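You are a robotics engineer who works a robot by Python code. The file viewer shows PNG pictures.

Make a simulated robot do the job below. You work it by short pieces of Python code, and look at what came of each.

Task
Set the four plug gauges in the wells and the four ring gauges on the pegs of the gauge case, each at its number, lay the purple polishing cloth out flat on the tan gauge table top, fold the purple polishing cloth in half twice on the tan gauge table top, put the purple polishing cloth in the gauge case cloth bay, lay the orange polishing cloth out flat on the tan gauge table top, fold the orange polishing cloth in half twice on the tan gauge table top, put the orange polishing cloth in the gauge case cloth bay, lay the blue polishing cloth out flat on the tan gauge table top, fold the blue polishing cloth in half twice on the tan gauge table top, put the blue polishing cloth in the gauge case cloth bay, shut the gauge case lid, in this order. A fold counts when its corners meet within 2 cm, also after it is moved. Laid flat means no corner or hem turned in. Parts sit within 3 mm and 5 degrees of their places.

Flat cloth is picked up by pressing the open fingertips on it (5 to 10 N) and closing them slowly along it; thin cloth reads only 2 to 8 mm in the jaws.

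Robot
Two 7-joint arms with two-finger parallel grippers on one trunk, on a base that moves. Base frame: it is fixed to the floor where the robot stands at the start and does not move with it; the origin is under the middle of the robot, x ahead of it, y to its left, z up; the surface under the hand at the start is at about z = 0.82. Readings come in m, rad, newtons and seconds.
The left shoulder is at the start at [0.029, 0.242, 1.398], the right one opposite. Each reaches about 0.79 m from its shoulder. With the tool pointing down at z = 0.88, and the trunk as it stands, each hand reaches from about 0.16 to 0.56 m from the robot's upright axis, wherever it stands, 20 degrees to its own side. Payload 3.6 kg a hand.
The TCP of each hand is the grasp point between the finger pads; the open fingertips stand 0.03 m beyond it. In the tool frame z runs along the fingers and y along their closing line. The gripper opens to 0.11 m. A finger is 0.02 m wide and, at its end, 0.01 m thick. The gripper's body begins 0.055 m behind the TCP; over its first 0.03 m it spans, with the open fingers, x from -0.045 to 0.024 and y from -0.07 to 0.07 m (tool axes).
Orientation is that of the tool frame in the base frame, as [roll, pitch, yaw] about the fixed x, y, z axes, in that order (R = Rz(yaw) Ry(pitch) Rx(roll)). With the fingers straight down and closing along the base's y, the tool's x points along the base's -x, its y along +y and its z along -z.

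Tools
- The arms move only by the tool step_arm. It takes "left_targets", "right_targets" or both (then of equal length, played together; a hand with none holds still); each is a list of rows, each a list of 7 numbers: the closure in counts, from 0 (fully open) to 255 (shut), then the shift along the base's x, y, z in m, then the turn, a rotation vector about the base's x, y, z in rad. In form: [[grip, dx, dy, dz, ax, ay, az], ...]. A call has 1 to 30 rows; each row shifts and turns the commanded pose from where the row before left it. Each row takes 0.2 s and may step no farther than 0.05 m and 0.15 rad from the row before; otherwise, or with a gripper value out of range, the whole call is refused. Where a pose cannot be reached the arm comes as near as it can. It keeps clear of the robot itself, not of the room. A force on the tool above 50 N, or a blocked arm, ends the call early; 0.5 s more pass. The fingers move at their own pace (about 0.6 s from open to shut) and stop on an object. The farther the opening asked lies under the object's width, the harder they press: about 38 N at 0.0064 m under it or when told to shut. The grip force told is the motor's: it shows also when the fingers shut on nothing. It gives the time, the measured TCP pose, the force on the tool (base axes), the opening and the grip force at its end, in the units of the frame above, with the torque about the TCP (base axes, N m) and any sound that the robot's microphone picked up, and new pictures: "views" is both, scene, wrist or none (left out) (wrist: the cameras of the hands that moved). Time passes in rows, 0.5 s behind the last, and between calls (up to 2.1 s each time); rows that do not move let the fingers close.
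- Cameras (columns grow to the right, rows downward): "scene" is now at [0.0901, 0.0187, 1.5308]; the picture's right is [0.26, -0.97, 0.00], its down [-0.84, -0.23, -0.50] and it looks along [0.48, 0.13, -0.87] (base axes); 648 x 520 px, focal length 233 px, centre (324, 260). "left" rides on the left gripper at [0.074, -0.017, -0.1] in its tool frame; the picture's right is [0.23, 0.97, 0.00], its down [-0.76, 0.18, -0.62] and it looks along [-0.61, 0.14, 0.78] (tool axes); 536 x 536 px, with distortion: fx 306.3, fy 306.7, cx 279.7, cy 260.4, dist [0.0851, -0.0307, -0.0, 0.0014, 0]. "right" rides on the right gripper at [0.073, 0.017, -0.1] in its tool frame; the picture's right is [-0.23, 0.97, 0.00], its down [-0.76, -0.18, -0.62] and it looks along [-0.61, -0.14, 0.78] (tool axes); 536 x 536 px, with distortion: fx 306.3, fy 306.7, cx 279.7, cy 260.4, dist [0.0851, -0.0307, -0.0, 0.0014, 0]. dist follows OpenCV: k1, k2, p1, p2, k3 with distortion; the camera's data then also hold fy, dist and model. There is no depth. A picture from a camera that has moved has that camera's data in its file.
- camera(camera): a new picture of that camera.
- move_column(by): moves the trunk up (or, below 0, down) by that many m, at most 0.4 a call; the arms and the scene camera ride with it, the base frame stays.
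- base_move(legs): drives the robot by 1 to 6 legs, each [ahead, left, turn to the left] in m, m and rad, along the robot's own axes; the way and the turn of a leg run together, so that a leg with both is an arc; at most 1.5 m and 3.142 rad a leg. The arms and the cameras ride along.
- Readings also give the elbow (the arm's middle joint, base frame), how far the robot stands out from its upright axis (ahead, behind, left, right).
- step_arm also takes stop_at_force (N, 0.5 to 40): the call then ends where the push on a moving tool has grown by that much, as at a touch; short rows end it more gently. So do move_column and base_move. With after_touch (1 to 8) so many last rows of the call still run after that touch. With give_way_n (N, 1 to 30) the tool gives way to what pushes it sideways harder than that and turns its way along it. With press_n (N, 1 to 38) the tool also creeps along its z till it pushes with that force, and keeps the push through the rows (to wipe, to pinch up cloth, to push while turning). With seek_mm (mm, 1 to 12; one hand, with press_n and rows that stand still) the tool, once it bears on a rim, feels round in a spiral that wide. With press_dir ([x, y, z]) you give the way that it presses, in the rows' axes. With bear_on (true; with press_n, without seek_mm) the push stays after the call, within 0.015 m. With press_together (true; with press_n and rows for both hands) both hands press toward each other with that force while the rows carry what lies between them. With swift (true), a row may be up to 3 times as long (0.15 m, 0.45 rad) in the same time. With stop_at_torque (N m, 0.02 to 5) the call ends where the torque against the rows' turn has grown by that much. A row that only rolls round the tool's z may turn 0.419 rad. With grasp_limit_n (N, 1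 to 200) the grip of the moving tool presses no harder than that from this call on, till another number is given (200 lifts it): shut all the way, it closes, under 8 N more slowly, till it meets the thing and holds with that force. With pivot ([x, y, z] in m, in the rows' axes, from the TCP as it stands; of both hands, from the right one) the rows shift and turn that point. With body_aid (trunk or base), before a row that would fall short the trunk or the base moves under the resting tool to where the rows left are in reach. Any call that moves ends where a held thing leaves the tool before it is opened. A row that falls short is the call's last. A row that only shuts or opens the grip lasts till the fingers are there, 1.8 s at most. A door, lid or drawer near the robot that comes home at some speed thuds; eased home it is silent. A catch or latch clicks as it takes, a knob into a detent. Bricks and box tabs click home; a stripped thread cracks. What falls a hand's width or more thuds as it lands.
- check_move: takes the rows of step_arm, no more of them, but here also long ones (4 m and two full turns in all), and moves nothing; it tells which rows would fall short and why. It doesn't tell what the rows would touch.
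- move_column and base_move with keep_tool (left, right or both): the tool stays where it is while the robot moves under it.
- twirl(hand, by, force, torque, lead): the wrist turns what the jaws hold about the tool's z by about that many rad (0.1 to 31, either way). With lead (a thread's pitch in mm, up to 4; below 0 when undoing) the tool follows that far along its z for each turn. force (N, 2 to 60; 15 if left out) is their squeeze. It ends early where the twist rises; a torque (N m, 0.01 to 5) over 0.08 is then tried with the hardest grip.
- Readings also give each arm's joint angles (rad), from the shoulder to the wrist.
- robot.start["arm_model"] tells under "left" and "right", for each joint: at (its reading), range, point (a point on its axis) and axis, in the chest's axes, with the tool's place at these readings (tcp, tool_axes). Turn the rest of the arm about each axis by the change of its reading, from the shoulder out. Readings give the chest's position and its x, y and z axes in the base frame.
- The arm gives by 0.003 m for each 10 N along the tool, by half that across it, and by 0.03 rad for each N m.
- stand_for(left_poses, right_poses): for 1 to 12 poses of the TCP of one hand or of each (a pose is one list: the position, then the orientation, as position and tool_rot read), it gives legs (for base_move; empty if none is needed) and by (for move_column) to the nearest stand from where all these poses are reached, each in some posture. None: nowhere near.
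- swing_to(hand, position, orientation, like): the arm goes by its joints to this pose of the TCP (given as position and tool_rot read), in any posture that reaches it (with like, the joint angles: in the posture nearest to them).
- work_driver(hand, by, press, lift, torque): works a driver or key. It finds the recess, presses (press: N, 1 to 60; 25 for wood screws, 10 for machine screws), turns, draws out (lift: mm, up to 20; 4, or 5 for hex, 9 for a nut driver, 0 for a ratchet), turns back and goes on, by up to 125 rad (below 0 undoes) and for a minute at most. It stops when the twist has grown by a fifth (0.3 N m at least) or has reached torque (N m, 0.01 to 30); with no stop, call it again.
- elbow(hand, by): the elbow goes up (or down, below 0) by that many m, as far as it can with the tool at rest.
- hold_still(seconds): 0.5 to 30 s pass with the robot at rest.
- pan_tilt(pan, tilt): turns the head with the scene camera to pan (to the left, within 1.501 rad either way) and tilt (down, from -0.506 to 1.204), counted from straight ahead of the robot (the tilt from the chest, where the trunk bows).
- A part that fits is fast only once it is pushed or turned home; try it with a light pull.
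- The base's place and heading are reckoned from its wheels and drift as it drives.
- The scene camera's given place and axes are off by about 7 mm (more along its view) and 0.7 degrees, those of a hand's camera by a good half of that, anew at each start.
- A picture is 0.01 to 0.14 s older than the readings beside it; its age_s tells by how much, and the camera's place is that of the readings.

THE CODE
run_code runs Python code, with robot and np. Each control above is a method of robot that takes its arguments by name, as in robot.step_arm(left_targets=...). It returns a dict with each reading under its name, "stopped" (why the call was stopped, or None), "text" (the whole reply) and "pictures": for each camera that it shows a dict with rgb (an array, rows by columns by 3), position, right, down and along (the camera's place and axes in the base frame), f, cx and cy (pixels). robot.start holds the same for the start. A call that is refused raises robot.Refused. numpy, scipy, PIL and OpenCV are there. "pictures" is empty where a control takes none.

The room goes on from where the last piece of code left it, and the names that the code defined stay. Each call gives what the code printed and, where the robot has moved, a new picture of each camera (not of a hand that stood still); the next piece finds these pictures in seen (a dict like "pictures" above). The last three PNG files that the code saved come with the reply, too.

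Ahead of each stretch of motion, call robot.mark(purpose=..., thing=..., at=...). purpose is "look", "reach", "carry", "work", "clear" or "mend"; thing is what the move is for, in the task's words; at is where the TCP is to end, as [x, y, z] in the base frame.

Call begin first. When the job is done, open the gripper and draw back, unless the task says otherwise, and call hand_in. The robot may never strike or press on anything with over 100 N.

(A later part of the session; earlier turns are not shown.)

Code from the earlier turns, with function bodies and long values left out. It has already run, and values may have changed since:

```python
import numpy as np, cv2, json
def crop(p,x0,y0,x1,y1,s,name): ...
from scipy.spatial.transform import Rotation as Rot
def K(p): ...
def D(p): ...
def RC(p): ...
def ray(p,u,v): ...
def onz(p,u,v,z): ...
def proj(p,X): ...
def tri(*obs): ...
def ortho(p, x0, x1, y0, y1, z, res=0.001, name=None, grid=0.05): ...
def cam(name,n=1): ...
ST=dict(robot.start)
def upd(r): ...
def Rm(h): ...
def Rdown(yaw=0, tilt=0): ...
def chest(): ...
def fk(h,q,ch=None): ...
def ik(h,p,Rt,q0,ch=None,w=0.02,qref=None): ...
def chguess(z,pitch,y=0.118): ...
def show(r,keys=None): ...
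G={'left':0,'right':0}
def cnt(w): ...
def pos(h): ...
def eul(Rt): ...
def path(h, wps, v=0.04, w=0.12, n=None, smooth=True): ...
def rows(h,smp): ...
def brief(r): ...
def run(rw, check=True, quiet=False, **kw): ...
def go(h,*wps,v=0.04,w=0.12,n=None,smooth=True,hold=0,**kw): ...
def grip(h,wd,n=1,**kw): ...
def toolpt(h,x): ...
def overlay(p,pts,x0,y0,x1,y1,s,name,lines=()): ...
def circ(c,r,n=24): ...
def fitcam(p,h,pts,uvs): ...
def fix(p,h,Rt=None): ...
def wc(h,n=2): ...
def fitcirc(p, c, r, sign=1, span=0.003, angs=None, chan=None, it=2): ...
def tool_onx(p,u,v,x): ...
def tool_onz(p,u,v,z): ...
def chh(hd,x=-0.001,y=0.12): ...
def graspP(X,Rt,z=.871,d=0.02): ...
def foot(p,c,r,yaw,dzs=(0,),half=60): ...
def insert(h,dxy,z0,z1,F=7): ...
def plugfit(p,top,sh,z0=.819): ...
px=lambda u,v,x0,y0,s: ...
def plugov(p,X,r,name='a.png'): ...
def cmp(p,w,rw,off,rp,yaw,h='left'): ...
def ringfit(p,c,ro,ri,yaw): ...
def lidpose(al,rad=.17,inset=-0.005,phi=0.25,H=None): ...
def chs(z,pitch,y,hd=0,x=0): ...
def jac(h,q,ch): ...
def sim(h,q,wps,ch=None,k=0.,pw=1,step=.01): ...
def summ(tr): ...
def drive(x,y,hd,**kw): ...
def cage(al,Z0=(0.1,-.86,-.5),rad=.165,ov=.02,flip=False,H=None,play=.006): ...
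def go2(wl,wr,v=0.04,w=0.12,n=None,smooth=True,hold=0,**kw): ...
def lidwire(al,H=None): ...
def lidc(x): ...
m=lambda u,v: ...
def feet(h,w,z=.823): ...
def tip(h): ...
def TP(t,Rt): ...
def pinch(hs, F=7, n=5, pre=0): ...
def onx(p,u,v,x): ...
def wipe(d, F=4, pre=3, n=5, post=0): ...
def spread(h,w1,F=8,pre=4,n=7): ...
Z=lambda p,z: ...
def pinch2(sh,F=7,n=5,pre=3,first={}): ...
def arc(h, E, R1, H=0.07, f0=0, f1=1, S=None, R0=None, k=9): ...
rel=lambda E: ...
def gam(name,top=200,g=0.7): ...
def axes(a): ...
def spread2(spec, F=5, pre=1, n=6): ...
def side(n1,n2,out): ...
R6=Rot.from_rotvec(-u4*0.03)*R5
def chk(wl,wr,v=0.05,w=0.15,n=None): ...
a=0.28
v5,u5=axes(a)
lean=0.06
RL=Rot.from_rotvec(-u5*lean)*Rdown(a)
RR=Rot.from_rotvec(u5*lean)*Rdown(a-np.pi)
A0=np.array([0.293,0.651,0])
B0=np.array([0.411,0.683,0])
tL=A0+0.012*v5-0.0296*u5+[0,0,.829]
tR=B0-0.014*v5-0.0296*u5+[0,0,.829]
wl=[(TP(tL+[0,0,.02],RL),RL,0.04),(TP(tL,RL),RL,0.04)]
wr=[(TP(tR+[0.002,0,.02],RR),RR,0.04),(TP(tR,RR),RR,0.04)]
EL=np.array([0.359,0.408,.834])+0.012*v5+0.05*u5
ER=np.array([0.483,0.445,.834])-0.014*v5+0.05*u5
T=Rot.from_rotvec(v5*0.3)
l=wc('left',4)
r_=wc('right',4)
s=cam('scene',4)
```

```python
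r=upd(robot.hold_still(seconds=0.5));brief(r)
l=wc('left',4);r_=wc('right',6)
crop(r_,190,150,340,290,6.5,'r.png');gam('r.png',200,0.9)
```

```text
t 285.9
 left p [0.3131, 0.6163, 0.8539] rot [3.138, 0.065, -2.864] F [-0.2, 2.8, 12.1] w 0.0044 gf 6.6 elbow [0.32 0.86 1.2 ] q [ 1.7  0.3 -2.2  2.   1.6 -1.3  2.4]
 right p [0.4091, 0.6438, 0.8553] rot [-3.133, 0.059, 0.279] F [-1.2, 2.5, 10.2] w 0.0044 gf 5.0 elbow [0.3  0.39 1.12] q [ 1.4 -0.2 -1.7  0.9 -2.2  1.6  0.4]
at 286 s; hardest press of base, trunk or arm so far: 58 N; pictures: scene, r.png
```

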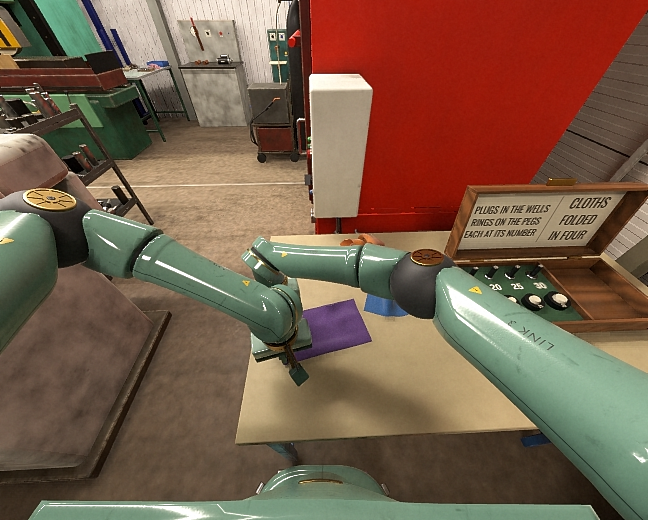

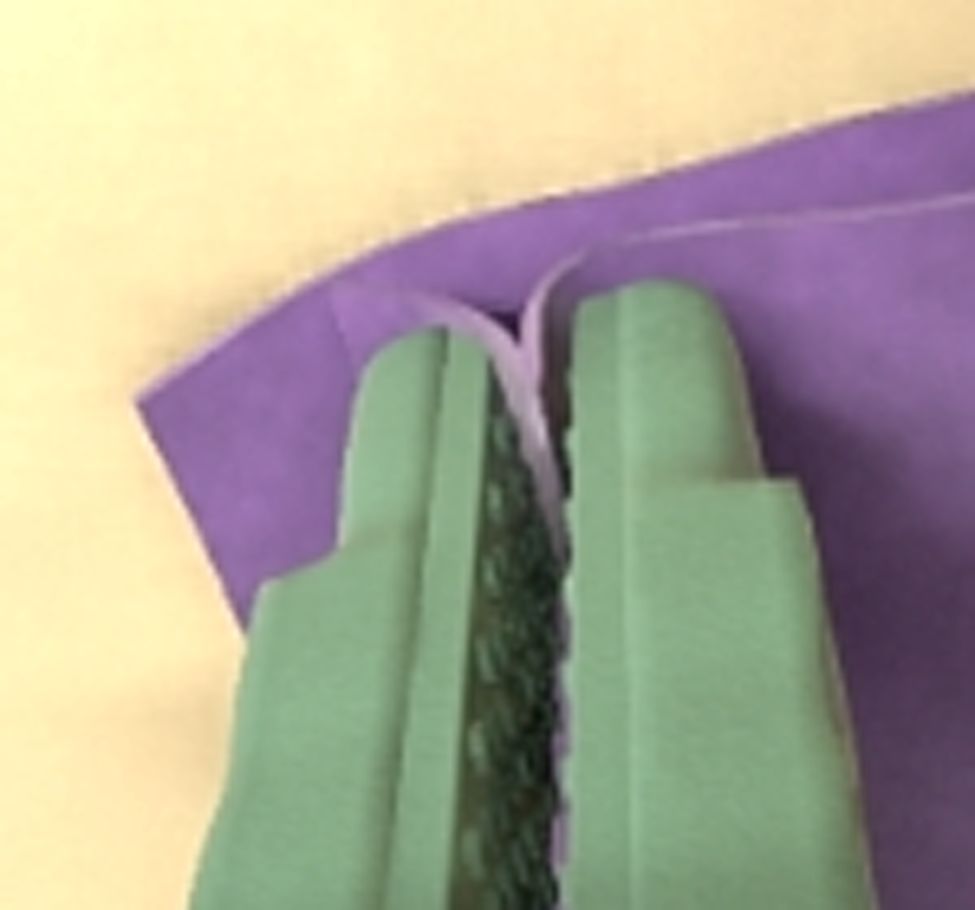

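```python
print(G)
r=run({h:[[255.,0,0,0,0,0,0]] for h in('left','right')},check=False)
r_=wc('right',6);crop(r_,190,150,340,290,6.5,'r.png');gam('r.png',200,0.9)
```

```text
{'left': 255.0, 'right': 255.0}
t 286.2
 left p [0.3131, 0.6163, 0.8539] rot [3.138, 0.065, -2.864] F [-0.2, 2.8, 12.1] w 0.0044 gf 6.3 elbow [0.32 0.86 1.2 ] q [ 1.7  0.3 -2.2  2.   1.6 -1.3  2.4]
 right p [0.4091, 0.6437, 0.8553] rot [-3.133, 0.059, 0.279] F [-1.2, 2.5, 9.9] w 0.0044 gf 5.0 elbow [0.3  0.39 1.12] q [ 1.4 -0.2 -1.7  0.9 -2.2  1.6  0.4]
 >> left joints allow a turn about the tool's z of: [5.411, -0.524]
 >> right joints allow a turn about the tool's z of: [2.793, -3.491]
at 286 s; hardest press of base, trunk or arm so far: 58 N; pictures: scene, r.png
```

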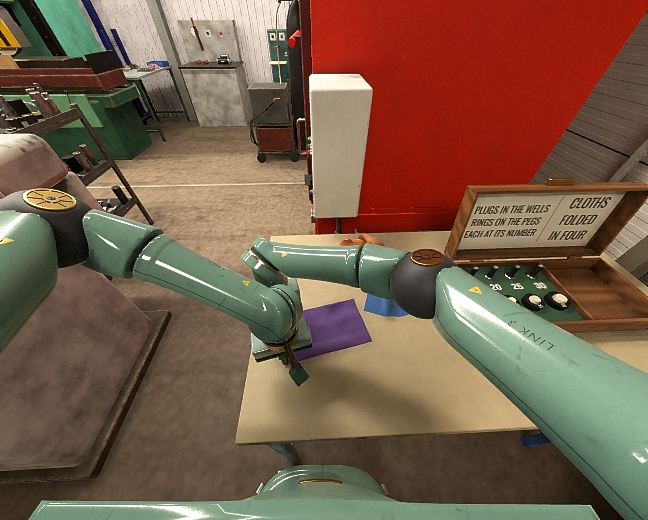

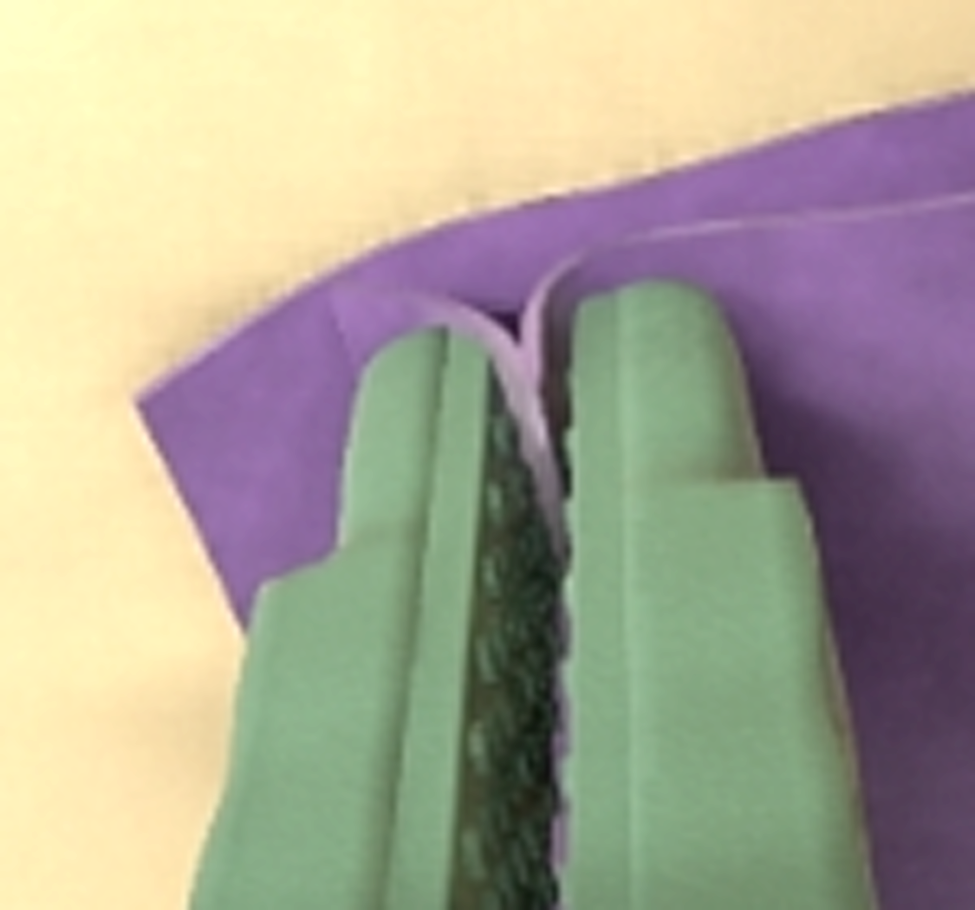

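```python
robot.mark(purpose='mend',thing='purple polishing cloth',at=list(pos('right')+0.018*u5+[0,0,.008]))
rl=[[cnt(0.0095),0,0,0,0,0,0],[cnt(0.0095),0,0,0,0,0,0],[255.,0,0,0,0,0,0],[255.,0,0,0.002,0,0,0],[255.,0,0,0.003,0,0,0],[255.,0,0,0.003,0,0,0]]
d=0.018*u5/4
rr=[[cnt(0.0095),0,0,0.004,0,0,0],[cnt(0.0095),0,0,0.005,0,0,0]]+[[cnt(w_),d[0],d[1],0,0,0,0] for w_ in(0.018,0.026,0.034,0.042)]
r=run({'left':rl,'right':rr})
r_=wc('right',6);overlay(r_,[],170,130,370,300,4.8,'r.png',feet('right',ST['right_width'],0.823));gam('r.png',200,0.9)
```

```text
t 288.6
 left p [0.3138, 0.6164, 0.8577] rot [-3.136, 0.063, -2.864] F [0.3, 0.1, -0.1] w 0.0034 gf 14.4 elbow [0.32 0.86 1.2 ] q [ 1.7  0.3 -2.2  2.   1.6 -1.3  2.4]
 right p [0.405, 0.6586, 0.8604] rot [-3.142, 0.061, 0.281] F [0.3, 0.2, 0.0] w 0.0421 gf 0.0 elbow [0.29 0.41 1.12] q [ 1.4 -0.3 -1.8  0.9 -2.2  1.6  0.4]
 >> left joints allow a turn about the tool's z of: [5.411, -0.524]
 >> right joints allow a turn about the tool's z of: [2.793, -3.491]
at 289 s; hardest press of base, trunk or arm so far: 58 N; pictures: scene, right, left, r.png
```

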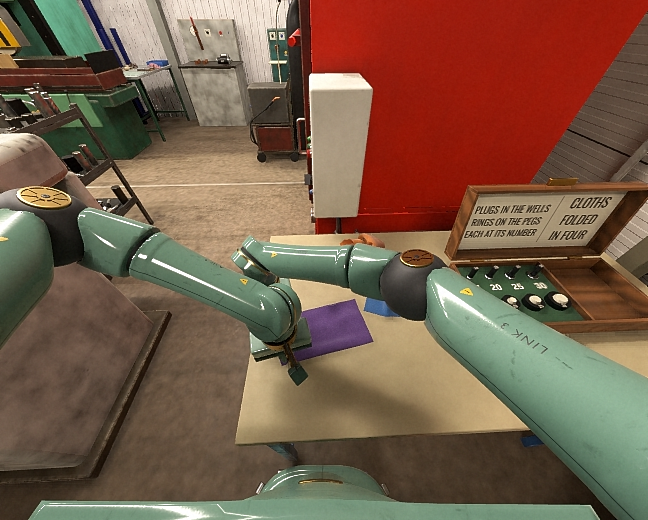

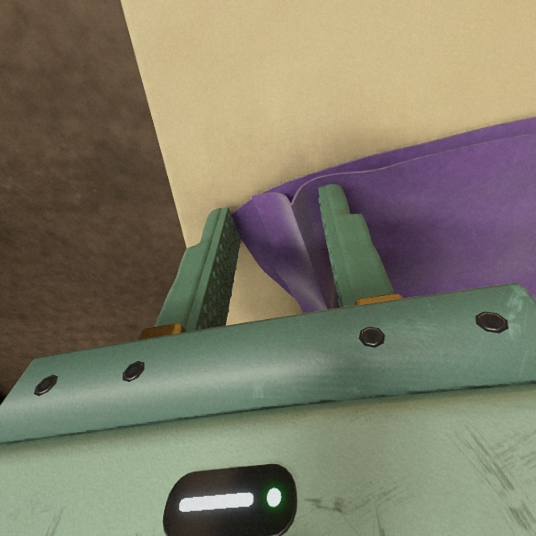

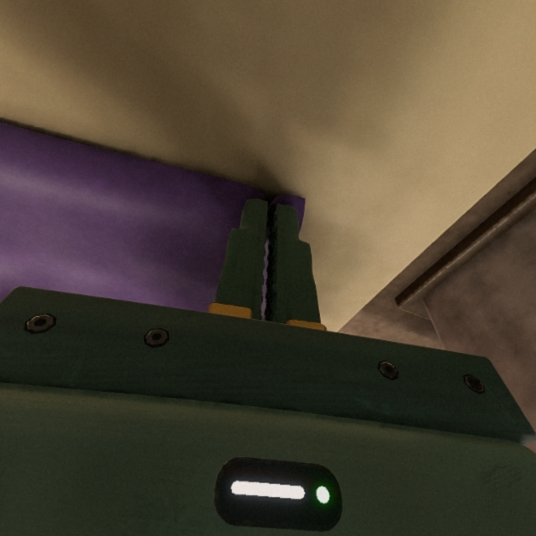

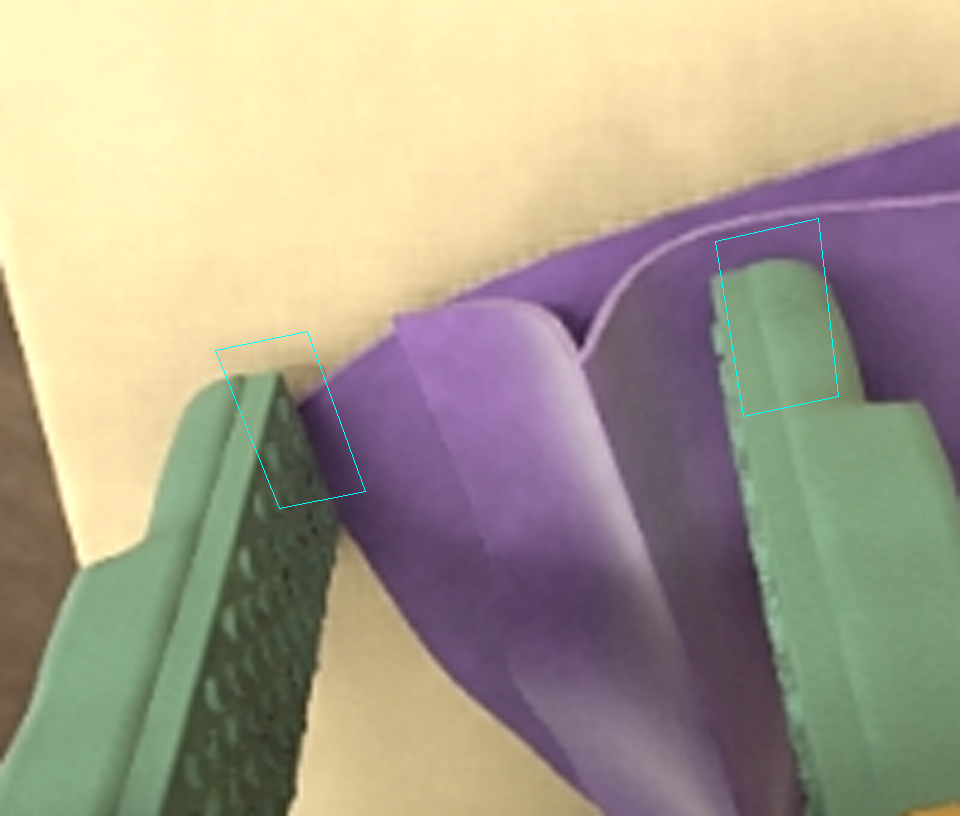

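```python
def pinch2(sh,F=9,n=5,pre=3,first={},lead=1):
    rw={}
    for h,d in sh.items():
        f=first.get(h,(0,0));gs=[G[h]]*pre+list(np.linspace(G[h],cnt(0.011),n))[1:]+[255.,255.,255.]
        k0=pre-lead;rr=[]
        for i,g in enumerate(gs):
            m=np.array(d[:2])/n if k0<=i<k0+n else np.zeros(2)
            if i==0: m=m+np.array(f[:2])
            rr.append([float(g),float(m[0]),float(m[1]),-1e-4 if i>=pre and i<len(gs)-1 else 0.,0,0,0])
        rw[h]=rr
    return run(rw,check=False,press_n=F)
pR_=pos('right')-0.0065*u5-0.003*v5
r=go2([(pos('left')+[0,0,.014]+0.002*u5,Rot.from_rotvec(-u5*0.1)*Rdown(a),0.0)],[(Z(pR_,0.858),RR,0.038)],v=0.008,quiet=True)
r_=wc('right',4);overlay(r_,[],170,130,370,300,4.8,'r0.png',feet('right',ST['right_width'],0.823));gam('r0.png',200,0.9)
```

```text
at 290 s; hardest press of base, trunk or arm so far: 58 N; pictures: scene, right, left, r0.png
```

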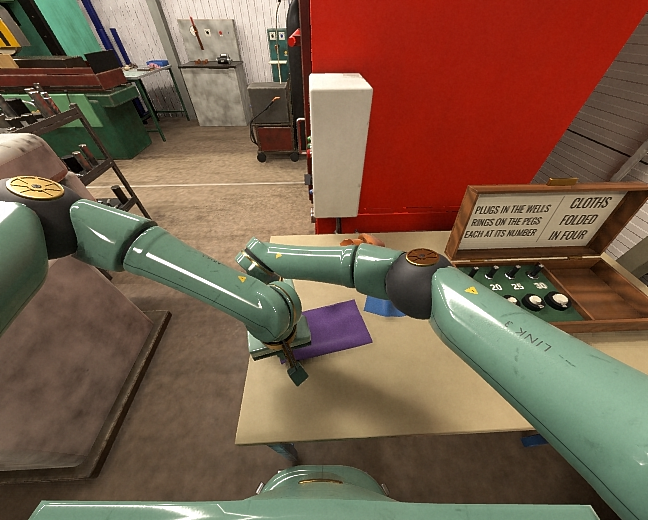

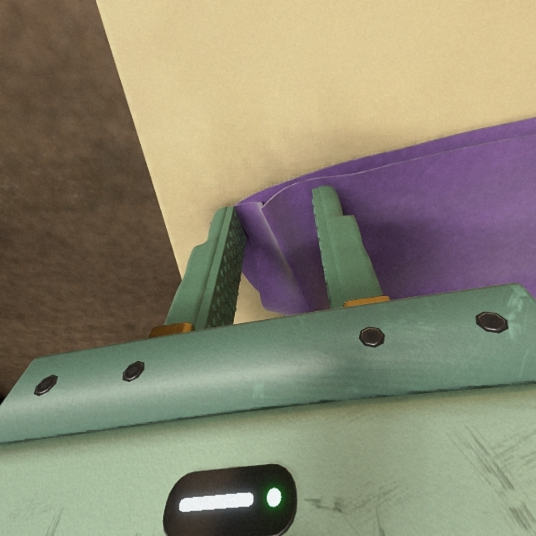

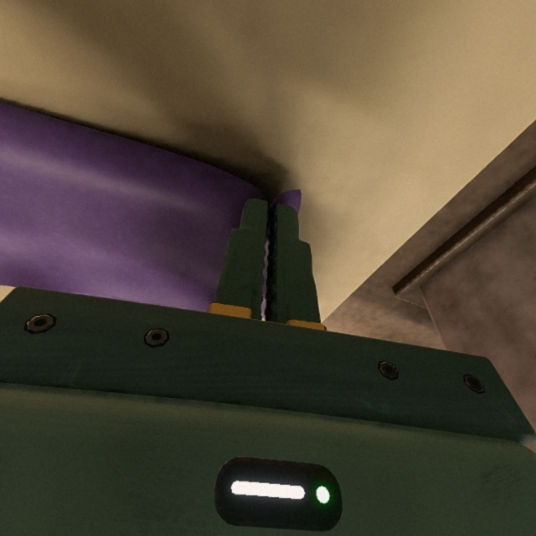

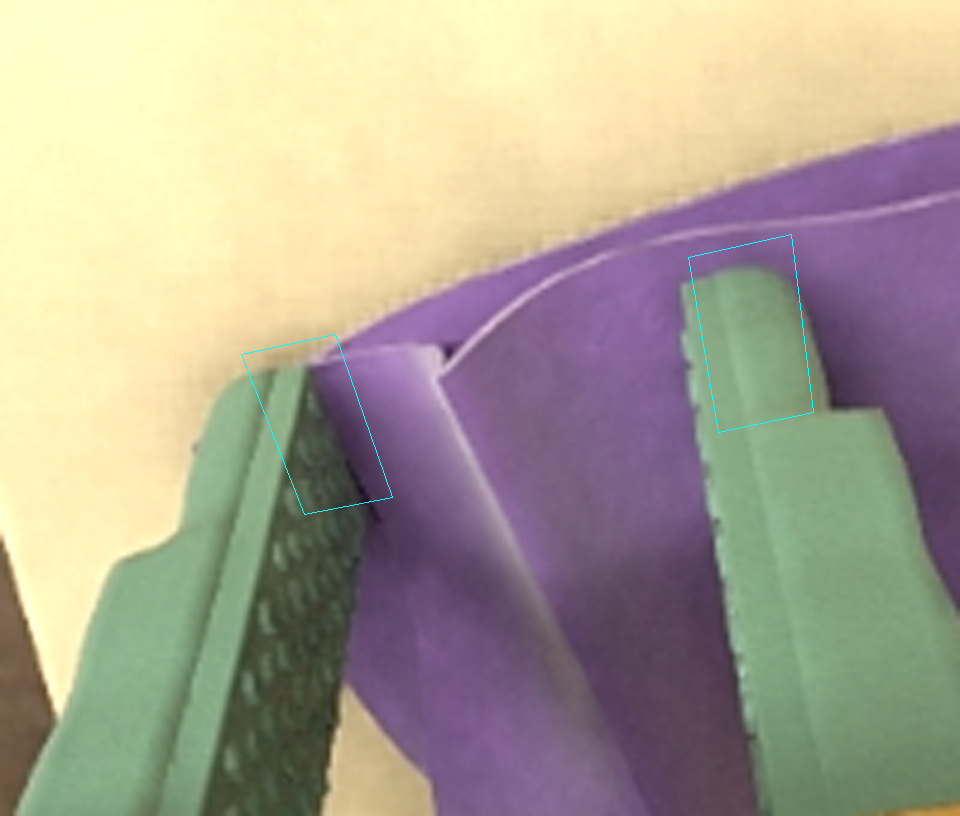

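```python
r=pinch2({'right':-0.015*u5},F=10,n=6,pre=4,first={'right':0.005*u5})
r_=wc('right',6);crop(r_,190,150,340,290,6.5,'r.png');gam('r.png',200,0.9)
```

```text
t 297.2
 left p [0.3126, 0.6176, 0.8712] rot [3.14, 0.096, -2.859] F [0.4, -0.3, -0.4] w 0.0034 gf 14.7 elbow [0.32 0.86 1.21] q [ 1.7  0.3 -2.2  2.1  1.6 -1.3  2.5]
 right p [0.4066, 0.6431, 0.8552] rot [-3.136, 0.059, 0.277] F [-0.7, -0.1, 10.8] w 0.0044 gf 11.4 elbow [0.3  0.39 1.12] q [ 1.4 -0.2 -1.8  1.  -2.2  1.6  0.5]
 >> right joints allow a turn about the tool's z of: [2.793, -3.491]
at 297 s; hardest press of base, trunk or arm so far: 58 N; pictures: scene, right, r.png
```

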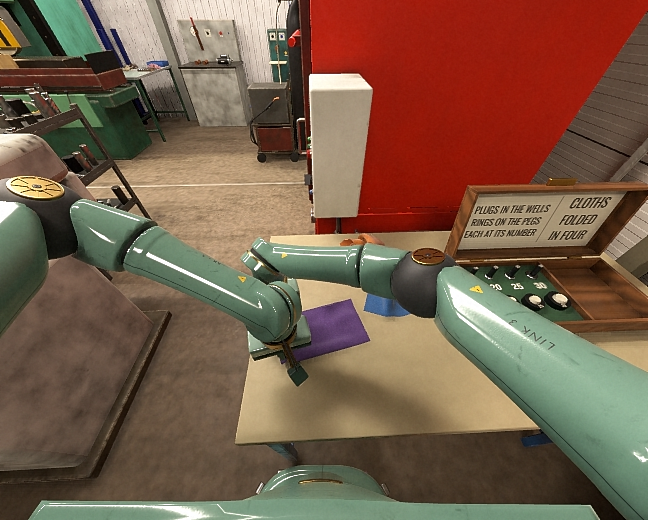

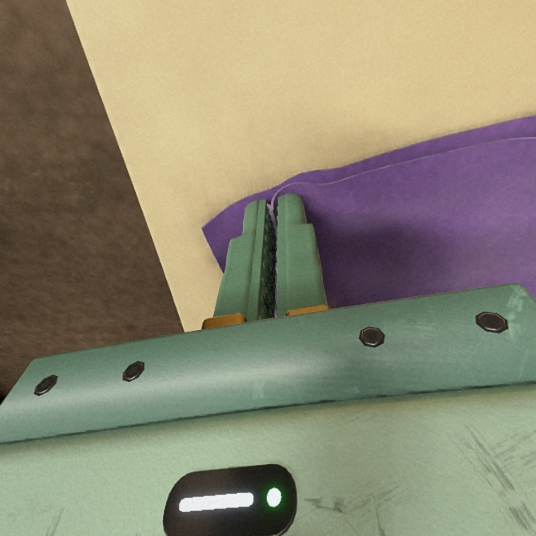

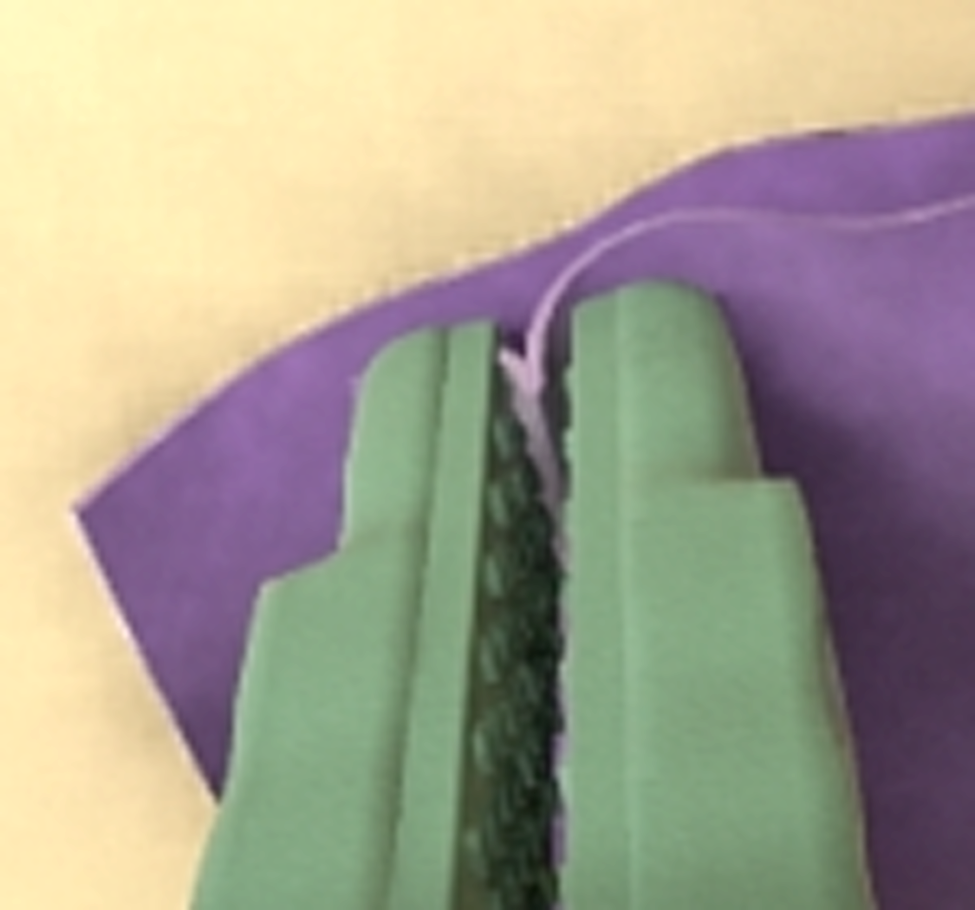

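```python
RL2=Rot.from_rotvec(-u5*0.13)*Rdown(a);RR2=Rot.from_rotvec(u5*0.13)*Rdown(a-np.pi)
SL=tip('left').copy();SR=tip('right').copy();print(SL,SR)
robot.mark(purpose='work',thing='purple polishing cloth',at=list(TP(Z(SR-0.006*u5,0.853),RR2)))
r=go2([(TP(Z(SL-0.006*u5,0.853),RL2),RL2,0.0)],[(TP(Z(SR-0.006*u5,0.853),RR2),RR2,0.0)],v=0.01)
r_=wc('right',6);crop(r_,150,110,390,320,4,'r.png');gam('r.png',200,0.9)
l=wc('left',4);crop(l,150,110,390,320,4,'l.png');gam('l.png')
s=cam('scene',4);ortho(s,0.25,0.55,0.35,0.75,0.824,0.0004,'s.png')
```

```text
[0.3153 0.6184 0.8413] [0.4049 0.6428 0.8253]
t 298.6
 left p [0.3143, 0.6116, 0.8824] rot [3.135, 0.134, -2.859] F [0.1, 0.2, 0.0] w 0.0034 gf 14.2 elbow [0.32 0.85 1.22] q [ 1.8  0.3 -2.2  2.1  1.6 -1.3  2.5]
 right p [0.4105, 0.637, 0.8791] rot [-3.141, 0.129, 0.277] F [0.1, 0.1, -0.1] w 0.0029 gf 6.1 elbow [0.3  0.39 1.14] q [ 1.5 -0.2 -1.7  0.9 -2.1  1.7  0.4]
 >> left joints allow a turn about the tool's z of: [5.411, -0.349]
 >> right joints allow a turn about the tool's z of: [2.793, -3.316]
at 299 s; hardest press of base, trunk or arm so far: 58 N; pictures: scene, right, left, r.png, l.png, s.png
```

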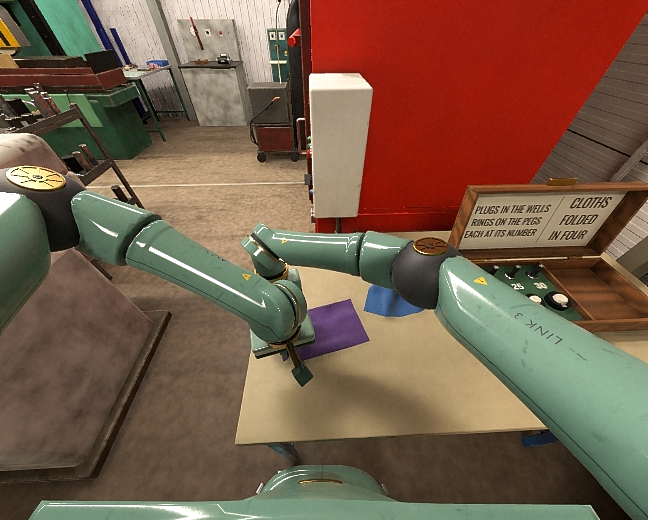

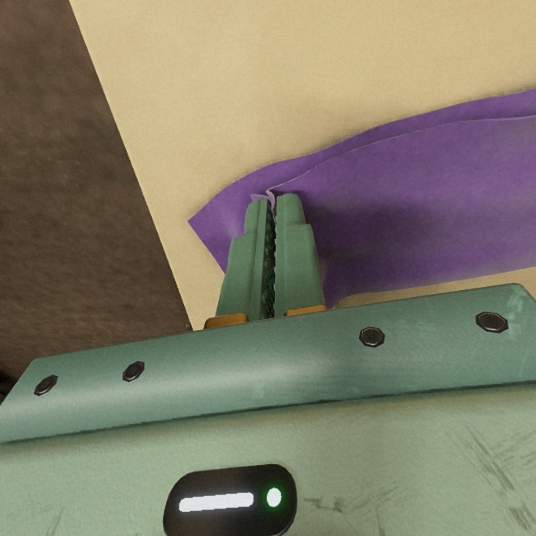

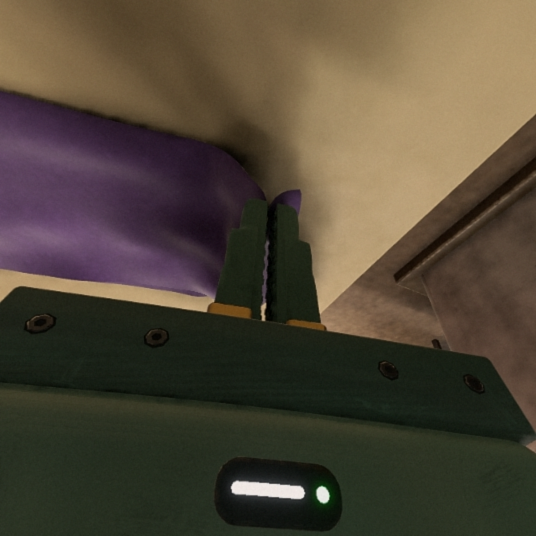

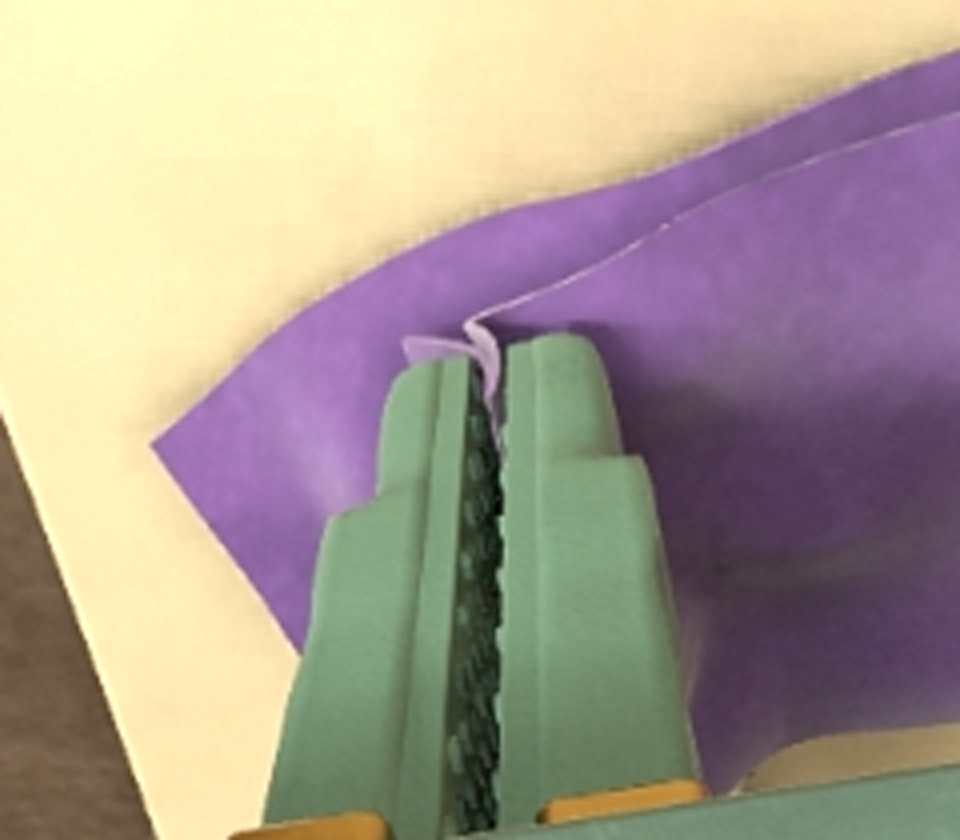

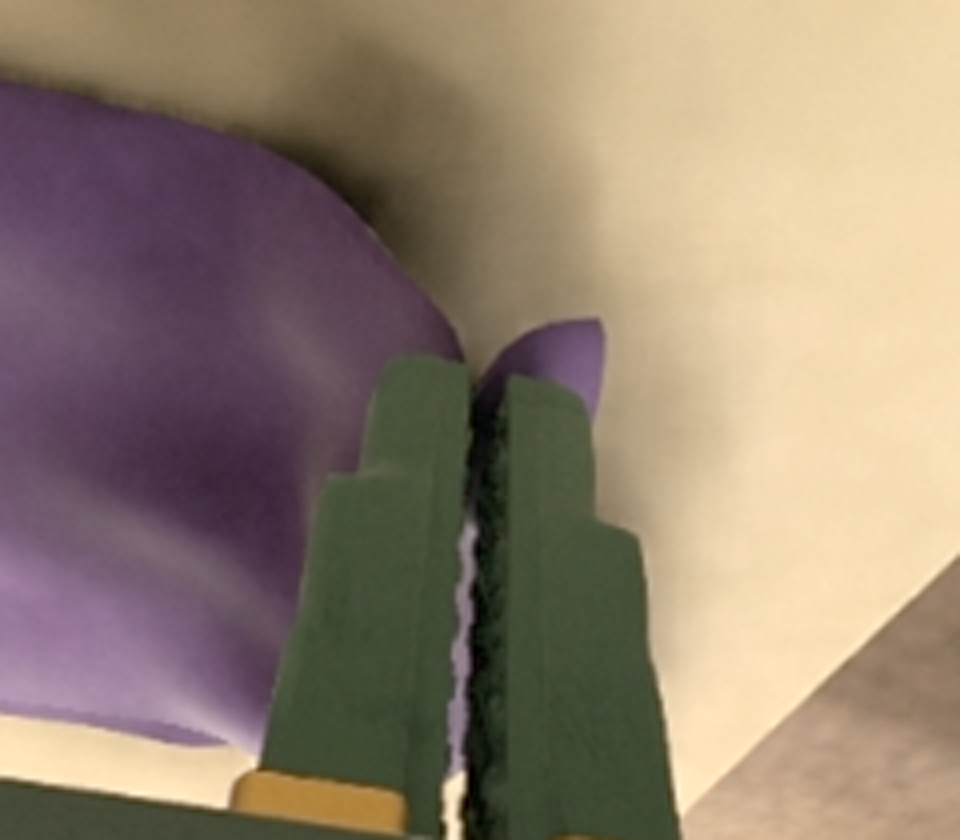

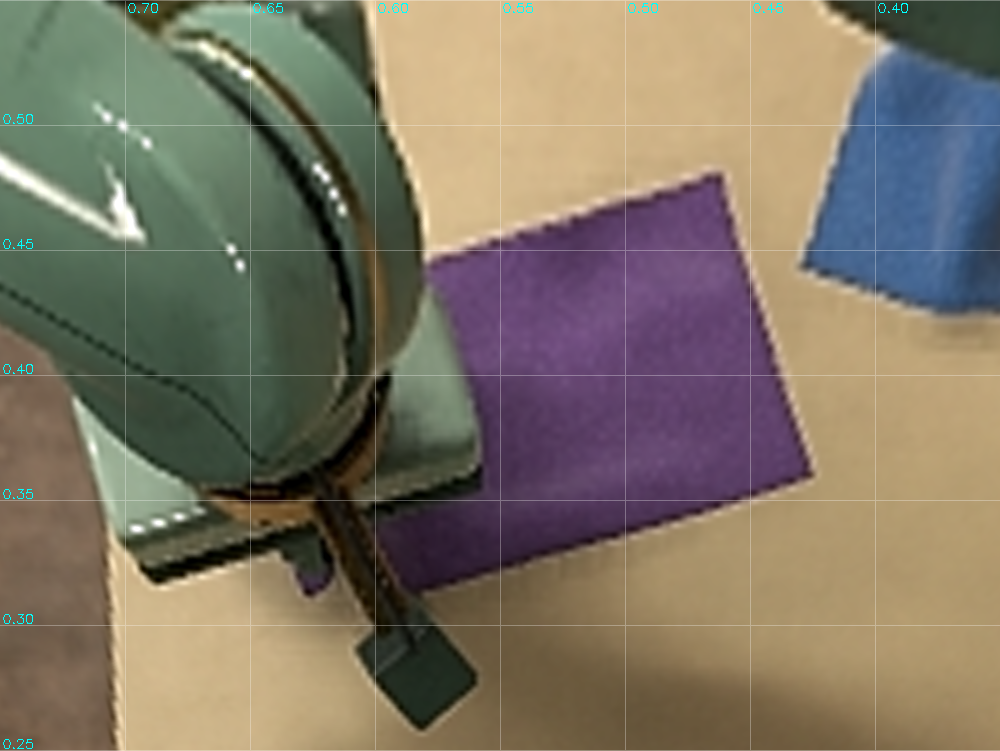

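```python
RRt=Rot.from_rotvec(-v5*0.03)*RR;print('outer minus inner z',(RRt.apply([0,.02,0])-RRt.apply([0,-.02,0])),RRt.apply([0,1,0]))
robot.mark(purpose='mend',thing='purple polishing cloth',at=list(TP(Z(SR+0.012*u5,0.831),RRt)))
tR1=Z(SR-0.008*u5,0.831)
r=go2([(TP(Z(SL-0.002*u5,0.834),RL),RL,0.0)],[(TP(tR1,RRt),RRt,0.0)],v=0.012,quiet=True)
r=go('right',(TP(Z(SR+0.010*u5,0.833),RRt),RRt,0.048),n=5)
r_=wc('right',6);overlay(r_,[],170,130,370,300,4.8,'r.png',feet('right',ST['right_width'],0.823));gam('r.png',200,0.9)
```

```text
outer minus inner z [ 0.011  -0.0384  0.0012] [ 0.2762 -0.9606  0.03  ]
t 301.2
 left p [0.314, 0.6158, 0.8642] rot [-3.138, 0.063, -2.864] F [0.0, 0.2, 0.3] w 0.0034 gf 14.8 elbow [0.32 0.86 1.2 ] q [ 1.7  0.3 -2.2  2.   1.6 -1.3  2.4]
 right p [0.4032, 0.6535, 0.8625] rot [3.112, 0.063, 0.281] F [0.3, 0.1, 0.1] w 0.0481 gf 0.0 elbow [0.3  0.41 1.13] q [ 1.4 -0.3 -1.8  0.9 -2.2  1.6  0.5]
 >> right joints allow a turn about the tool's z of: [2.793, -3.491]
at 301 s; hardest press of base, trunk or arm so far: 58 N; pictures: scene, right, left, r.png
```

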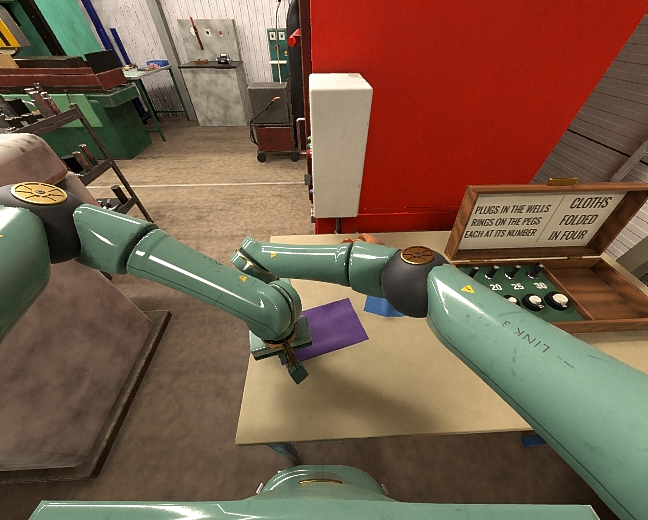

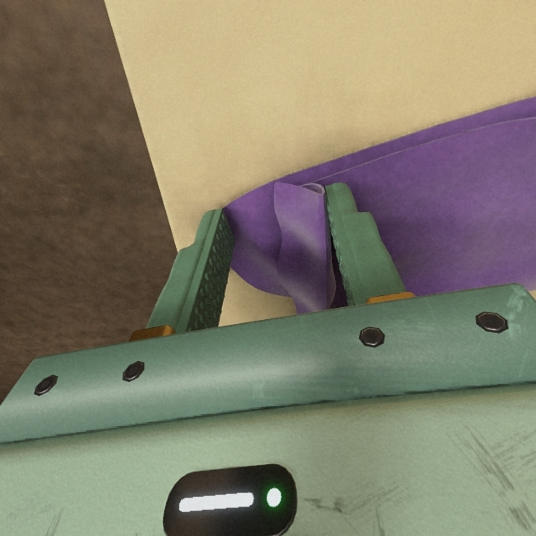

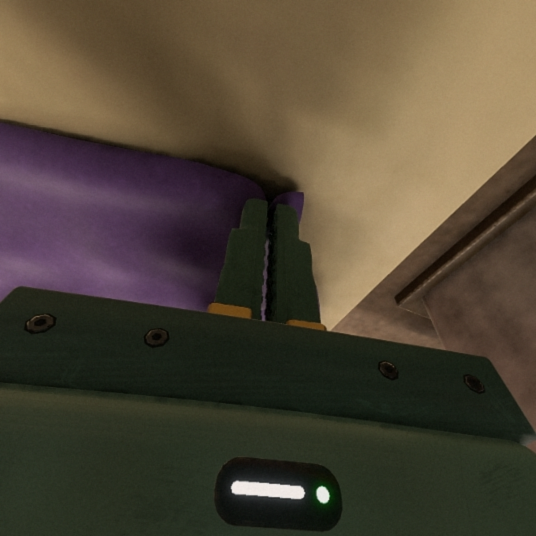

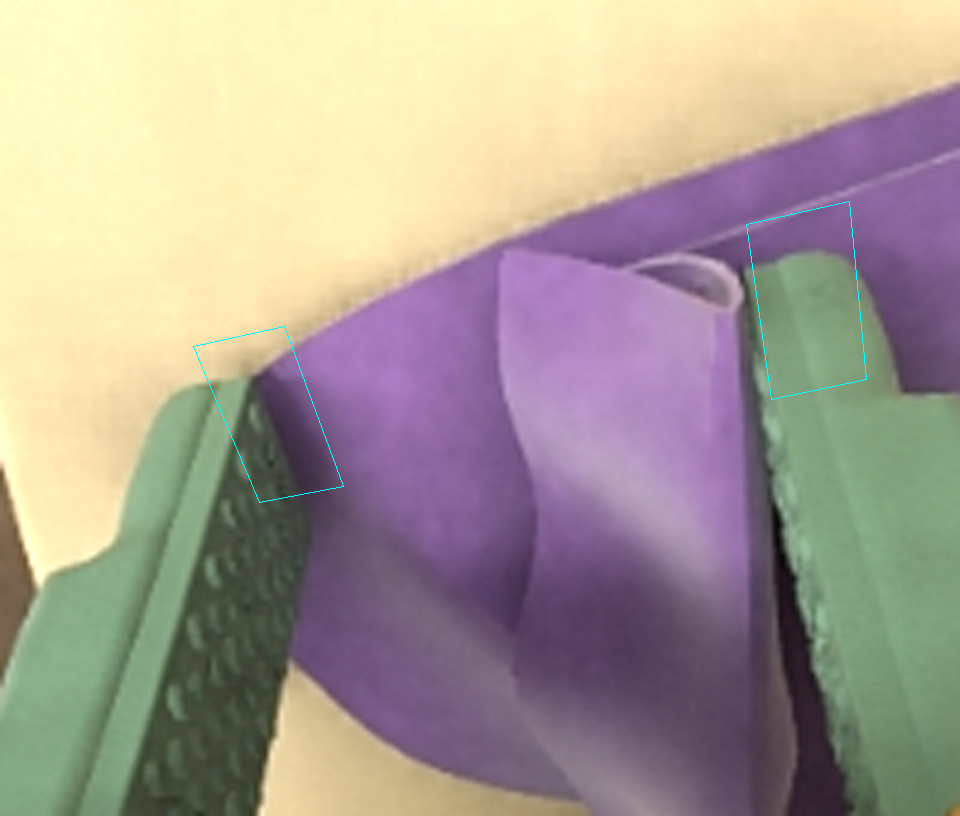

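```python
t0=tip('right').copy()
r=go('right',(TP(Z(t0-0.002*u5,0.8275),RRt),RRt,0.048),(TP(Z(t0+0.005*u5,0.8275),RRt),RRt,0.038),n=5,smooth=False)
r_=wc('right',6);overlay(r_,[],170,130,370,300,4.8,'r.png',feet('right',ST['right_width'],0.823));gam('r.png',200,0.9)
```

```text
t 302.6
 left p [0.3141, 0.6159, 0.8642] rot [-3.138, 0.063, -2.864] F [0.0, 0.1, 0.0] w 0.0034 gf 14.6 elbow [0.32 0.86 1.2 ] q [ 1.7  0.3 -2.2  2.   1.6 -1.3  2.4]
 right p [0.4021, 0.6585, 0.8575] rot [3.11, 0.056, 0.274] F [0.4, -0.2, 0.4] w 0.0367 gf 0.1 elbow [0.29 0.42 1.13] q [ 1.4 -0.3 -1.8  0.9 -2.2  1.6  0.5]
 >> right joints allow a turn about the tool's z of: [2.094, -3.491]
at 303 s; hardest press of base, trunk or arm so far: 58 N; pictures: scene, right, r.png
```

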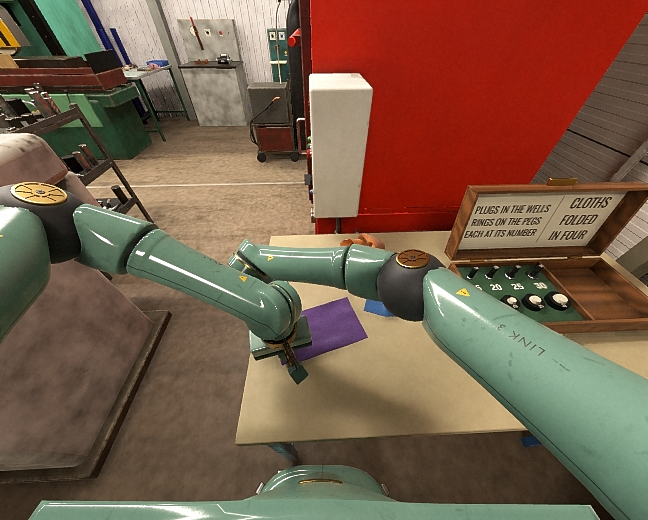

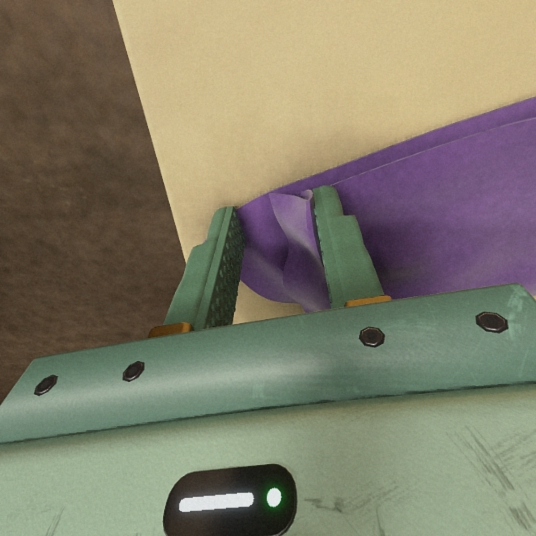

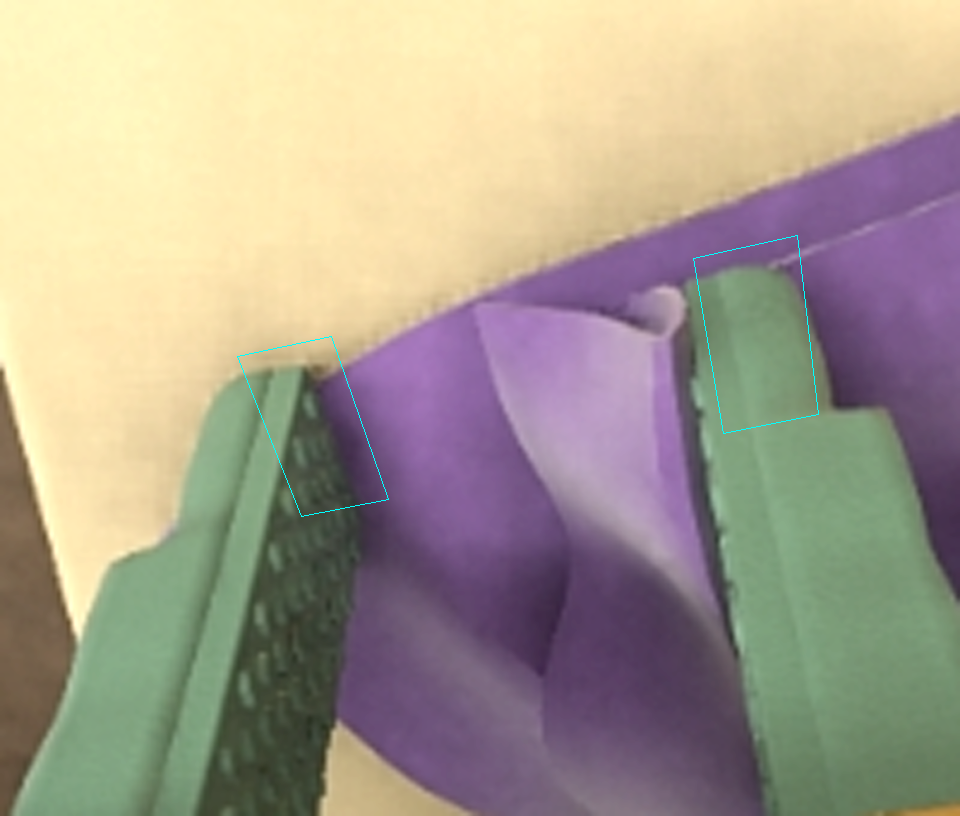

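```python
def cop(h,T0,F0):
    dT=np.array(ST[h+'_torque'])-T0;dF=np.array(ST[h+'_ft_force'])-F0;R_=Rm(h)
    t=R_.inv().apply(dT);f=R_.inv().apply(dF)
    # contact at (x,y,0.03) in the tool frame
    return np.round([(0.03*f[0]-t[1])/f[2],(t[0]+0.03*f[1])/f[2]],4),f.round(1)
T0=np.array(ST['right_torque']);F0=np.array(ST['right_ft_force'])
r=run({'right':[[G['right'],-0.002,-0.0006,0,0,0,0]]+[[G['right'],0,0,0,0,0,0]]*3},check=False,press_n=10)
print(cop('right',T0,F0))
r_=wc('right',6);crop(r_,170,130,370,300,4.8,'r.png');gam('r.png',200,0.9)
```

```text
t 303.1
 left p [0.314, 0.6159, 0.8642] rot [-3.138, 0.063, -2.864] F [-0.1, 0.2, 0.3] w 0.0034 gf 14.9 elbow [0.32 0.86 1.2 ] q [ 1.7  0.3 -2.2  2.   1.6 -1.3  2.4]
 right p [0.4001, 0.6582, 0.8552] rot [3.11, 0.056, 0.276] F [0.2, 0.0, 0.9] w 0.0367 gf 0.2 elbow [0.29 0.41 1.12] q [ 1.4 -0.3 -1.8  0.9 -2.2  1.6  0.5]
 >> right hand out of reach, approached as far as the arm can: row 1 (row 1: the arm would meet the robot's body; short by 0.0 m and 0.0 rad)
 >> right joints allow a turn about the tool's z of: [2.618, -3.491]
(array([0.131 , 0.0274]), array([-0.2, -0.2, -0.5]))
at 303 s; hardest press of base, trunk or arm so far: 58 N; pictures: scene, r.png
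```

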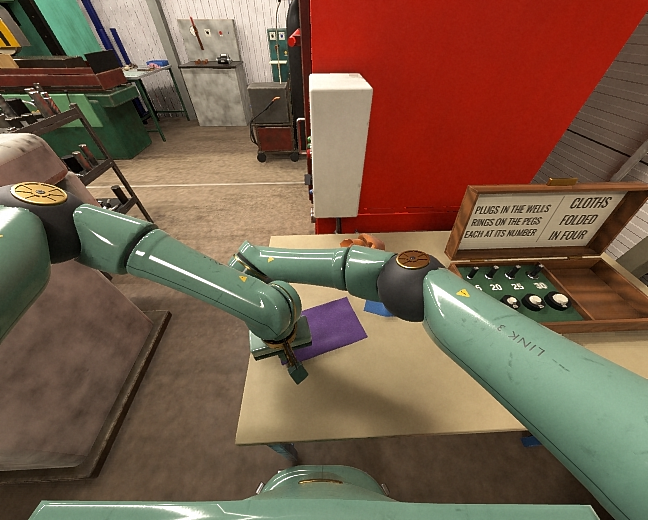

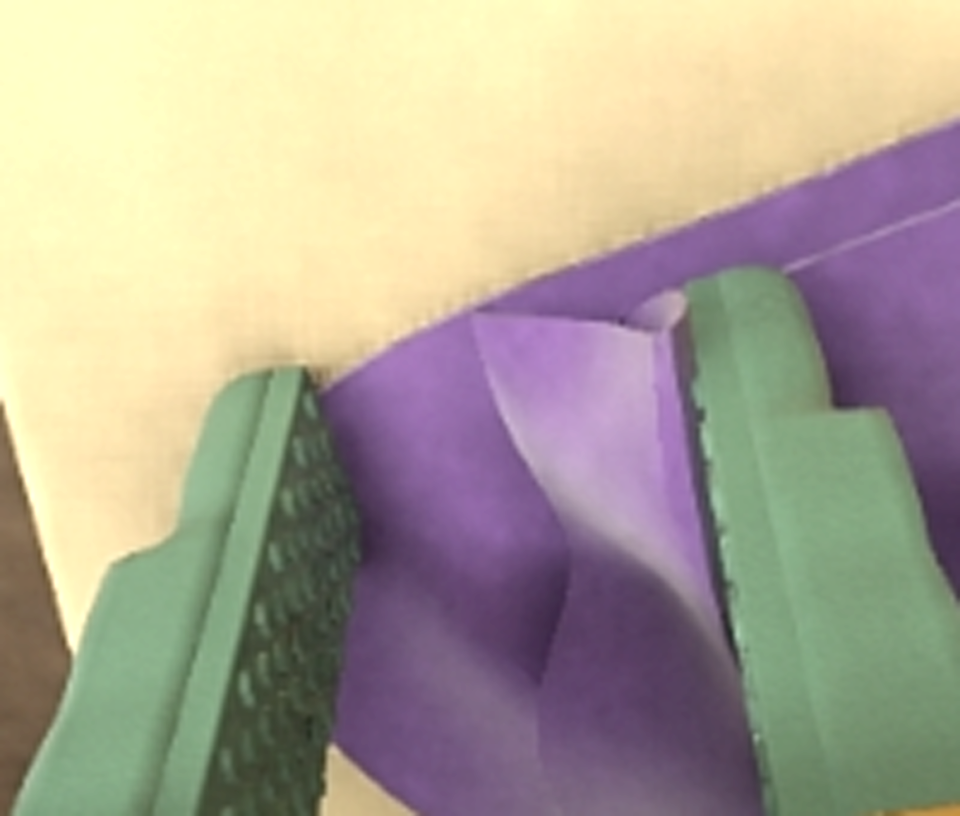

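```python
t0=tip('right').copy();tl=tip('left').copy()
RL3=Rot.from_rotvec(-u5*0.18)*Rdown(a)
for du,dv,le in [(0,0,0.06),(-0.003,0,0.06),(-0.003,-0.003,0.02),(-0.006,-0.003,0.02),(-0.003,-0.004,0.04)]:
    Rt=Rot.from_rotvec(-v5*0.03)*Rot.from_rotvec(u5*le)*Rdown(a-np.pi)
    print(du,dv,le,chk([(TP(tl,RL3),RL3,0.0)],[(TP(t0+du*u5+dv*v5+[0,0,-.004],Rt),Rt,0.037)],n=2))
print(ST['right_joint angles'])
```

```text
0 0 0.06 (2, 'every row is in reach')
-0.003 0 0.06 (2, 'every row is in reach')
-0.003 -0.003 0.02 (2, 'every row is in reach')
-0.006 -0.003 0.02 (2, 'every row is in reach')
-0.003 -0.004 0.04 (2, 'every row is in reach')
[1.414, -0.304, -1.787, 0.897, -2.162, 1.627, 0.476]
at 303 s; hardest press of base, trunk or arm so far: 58 N; pictures: scene
```

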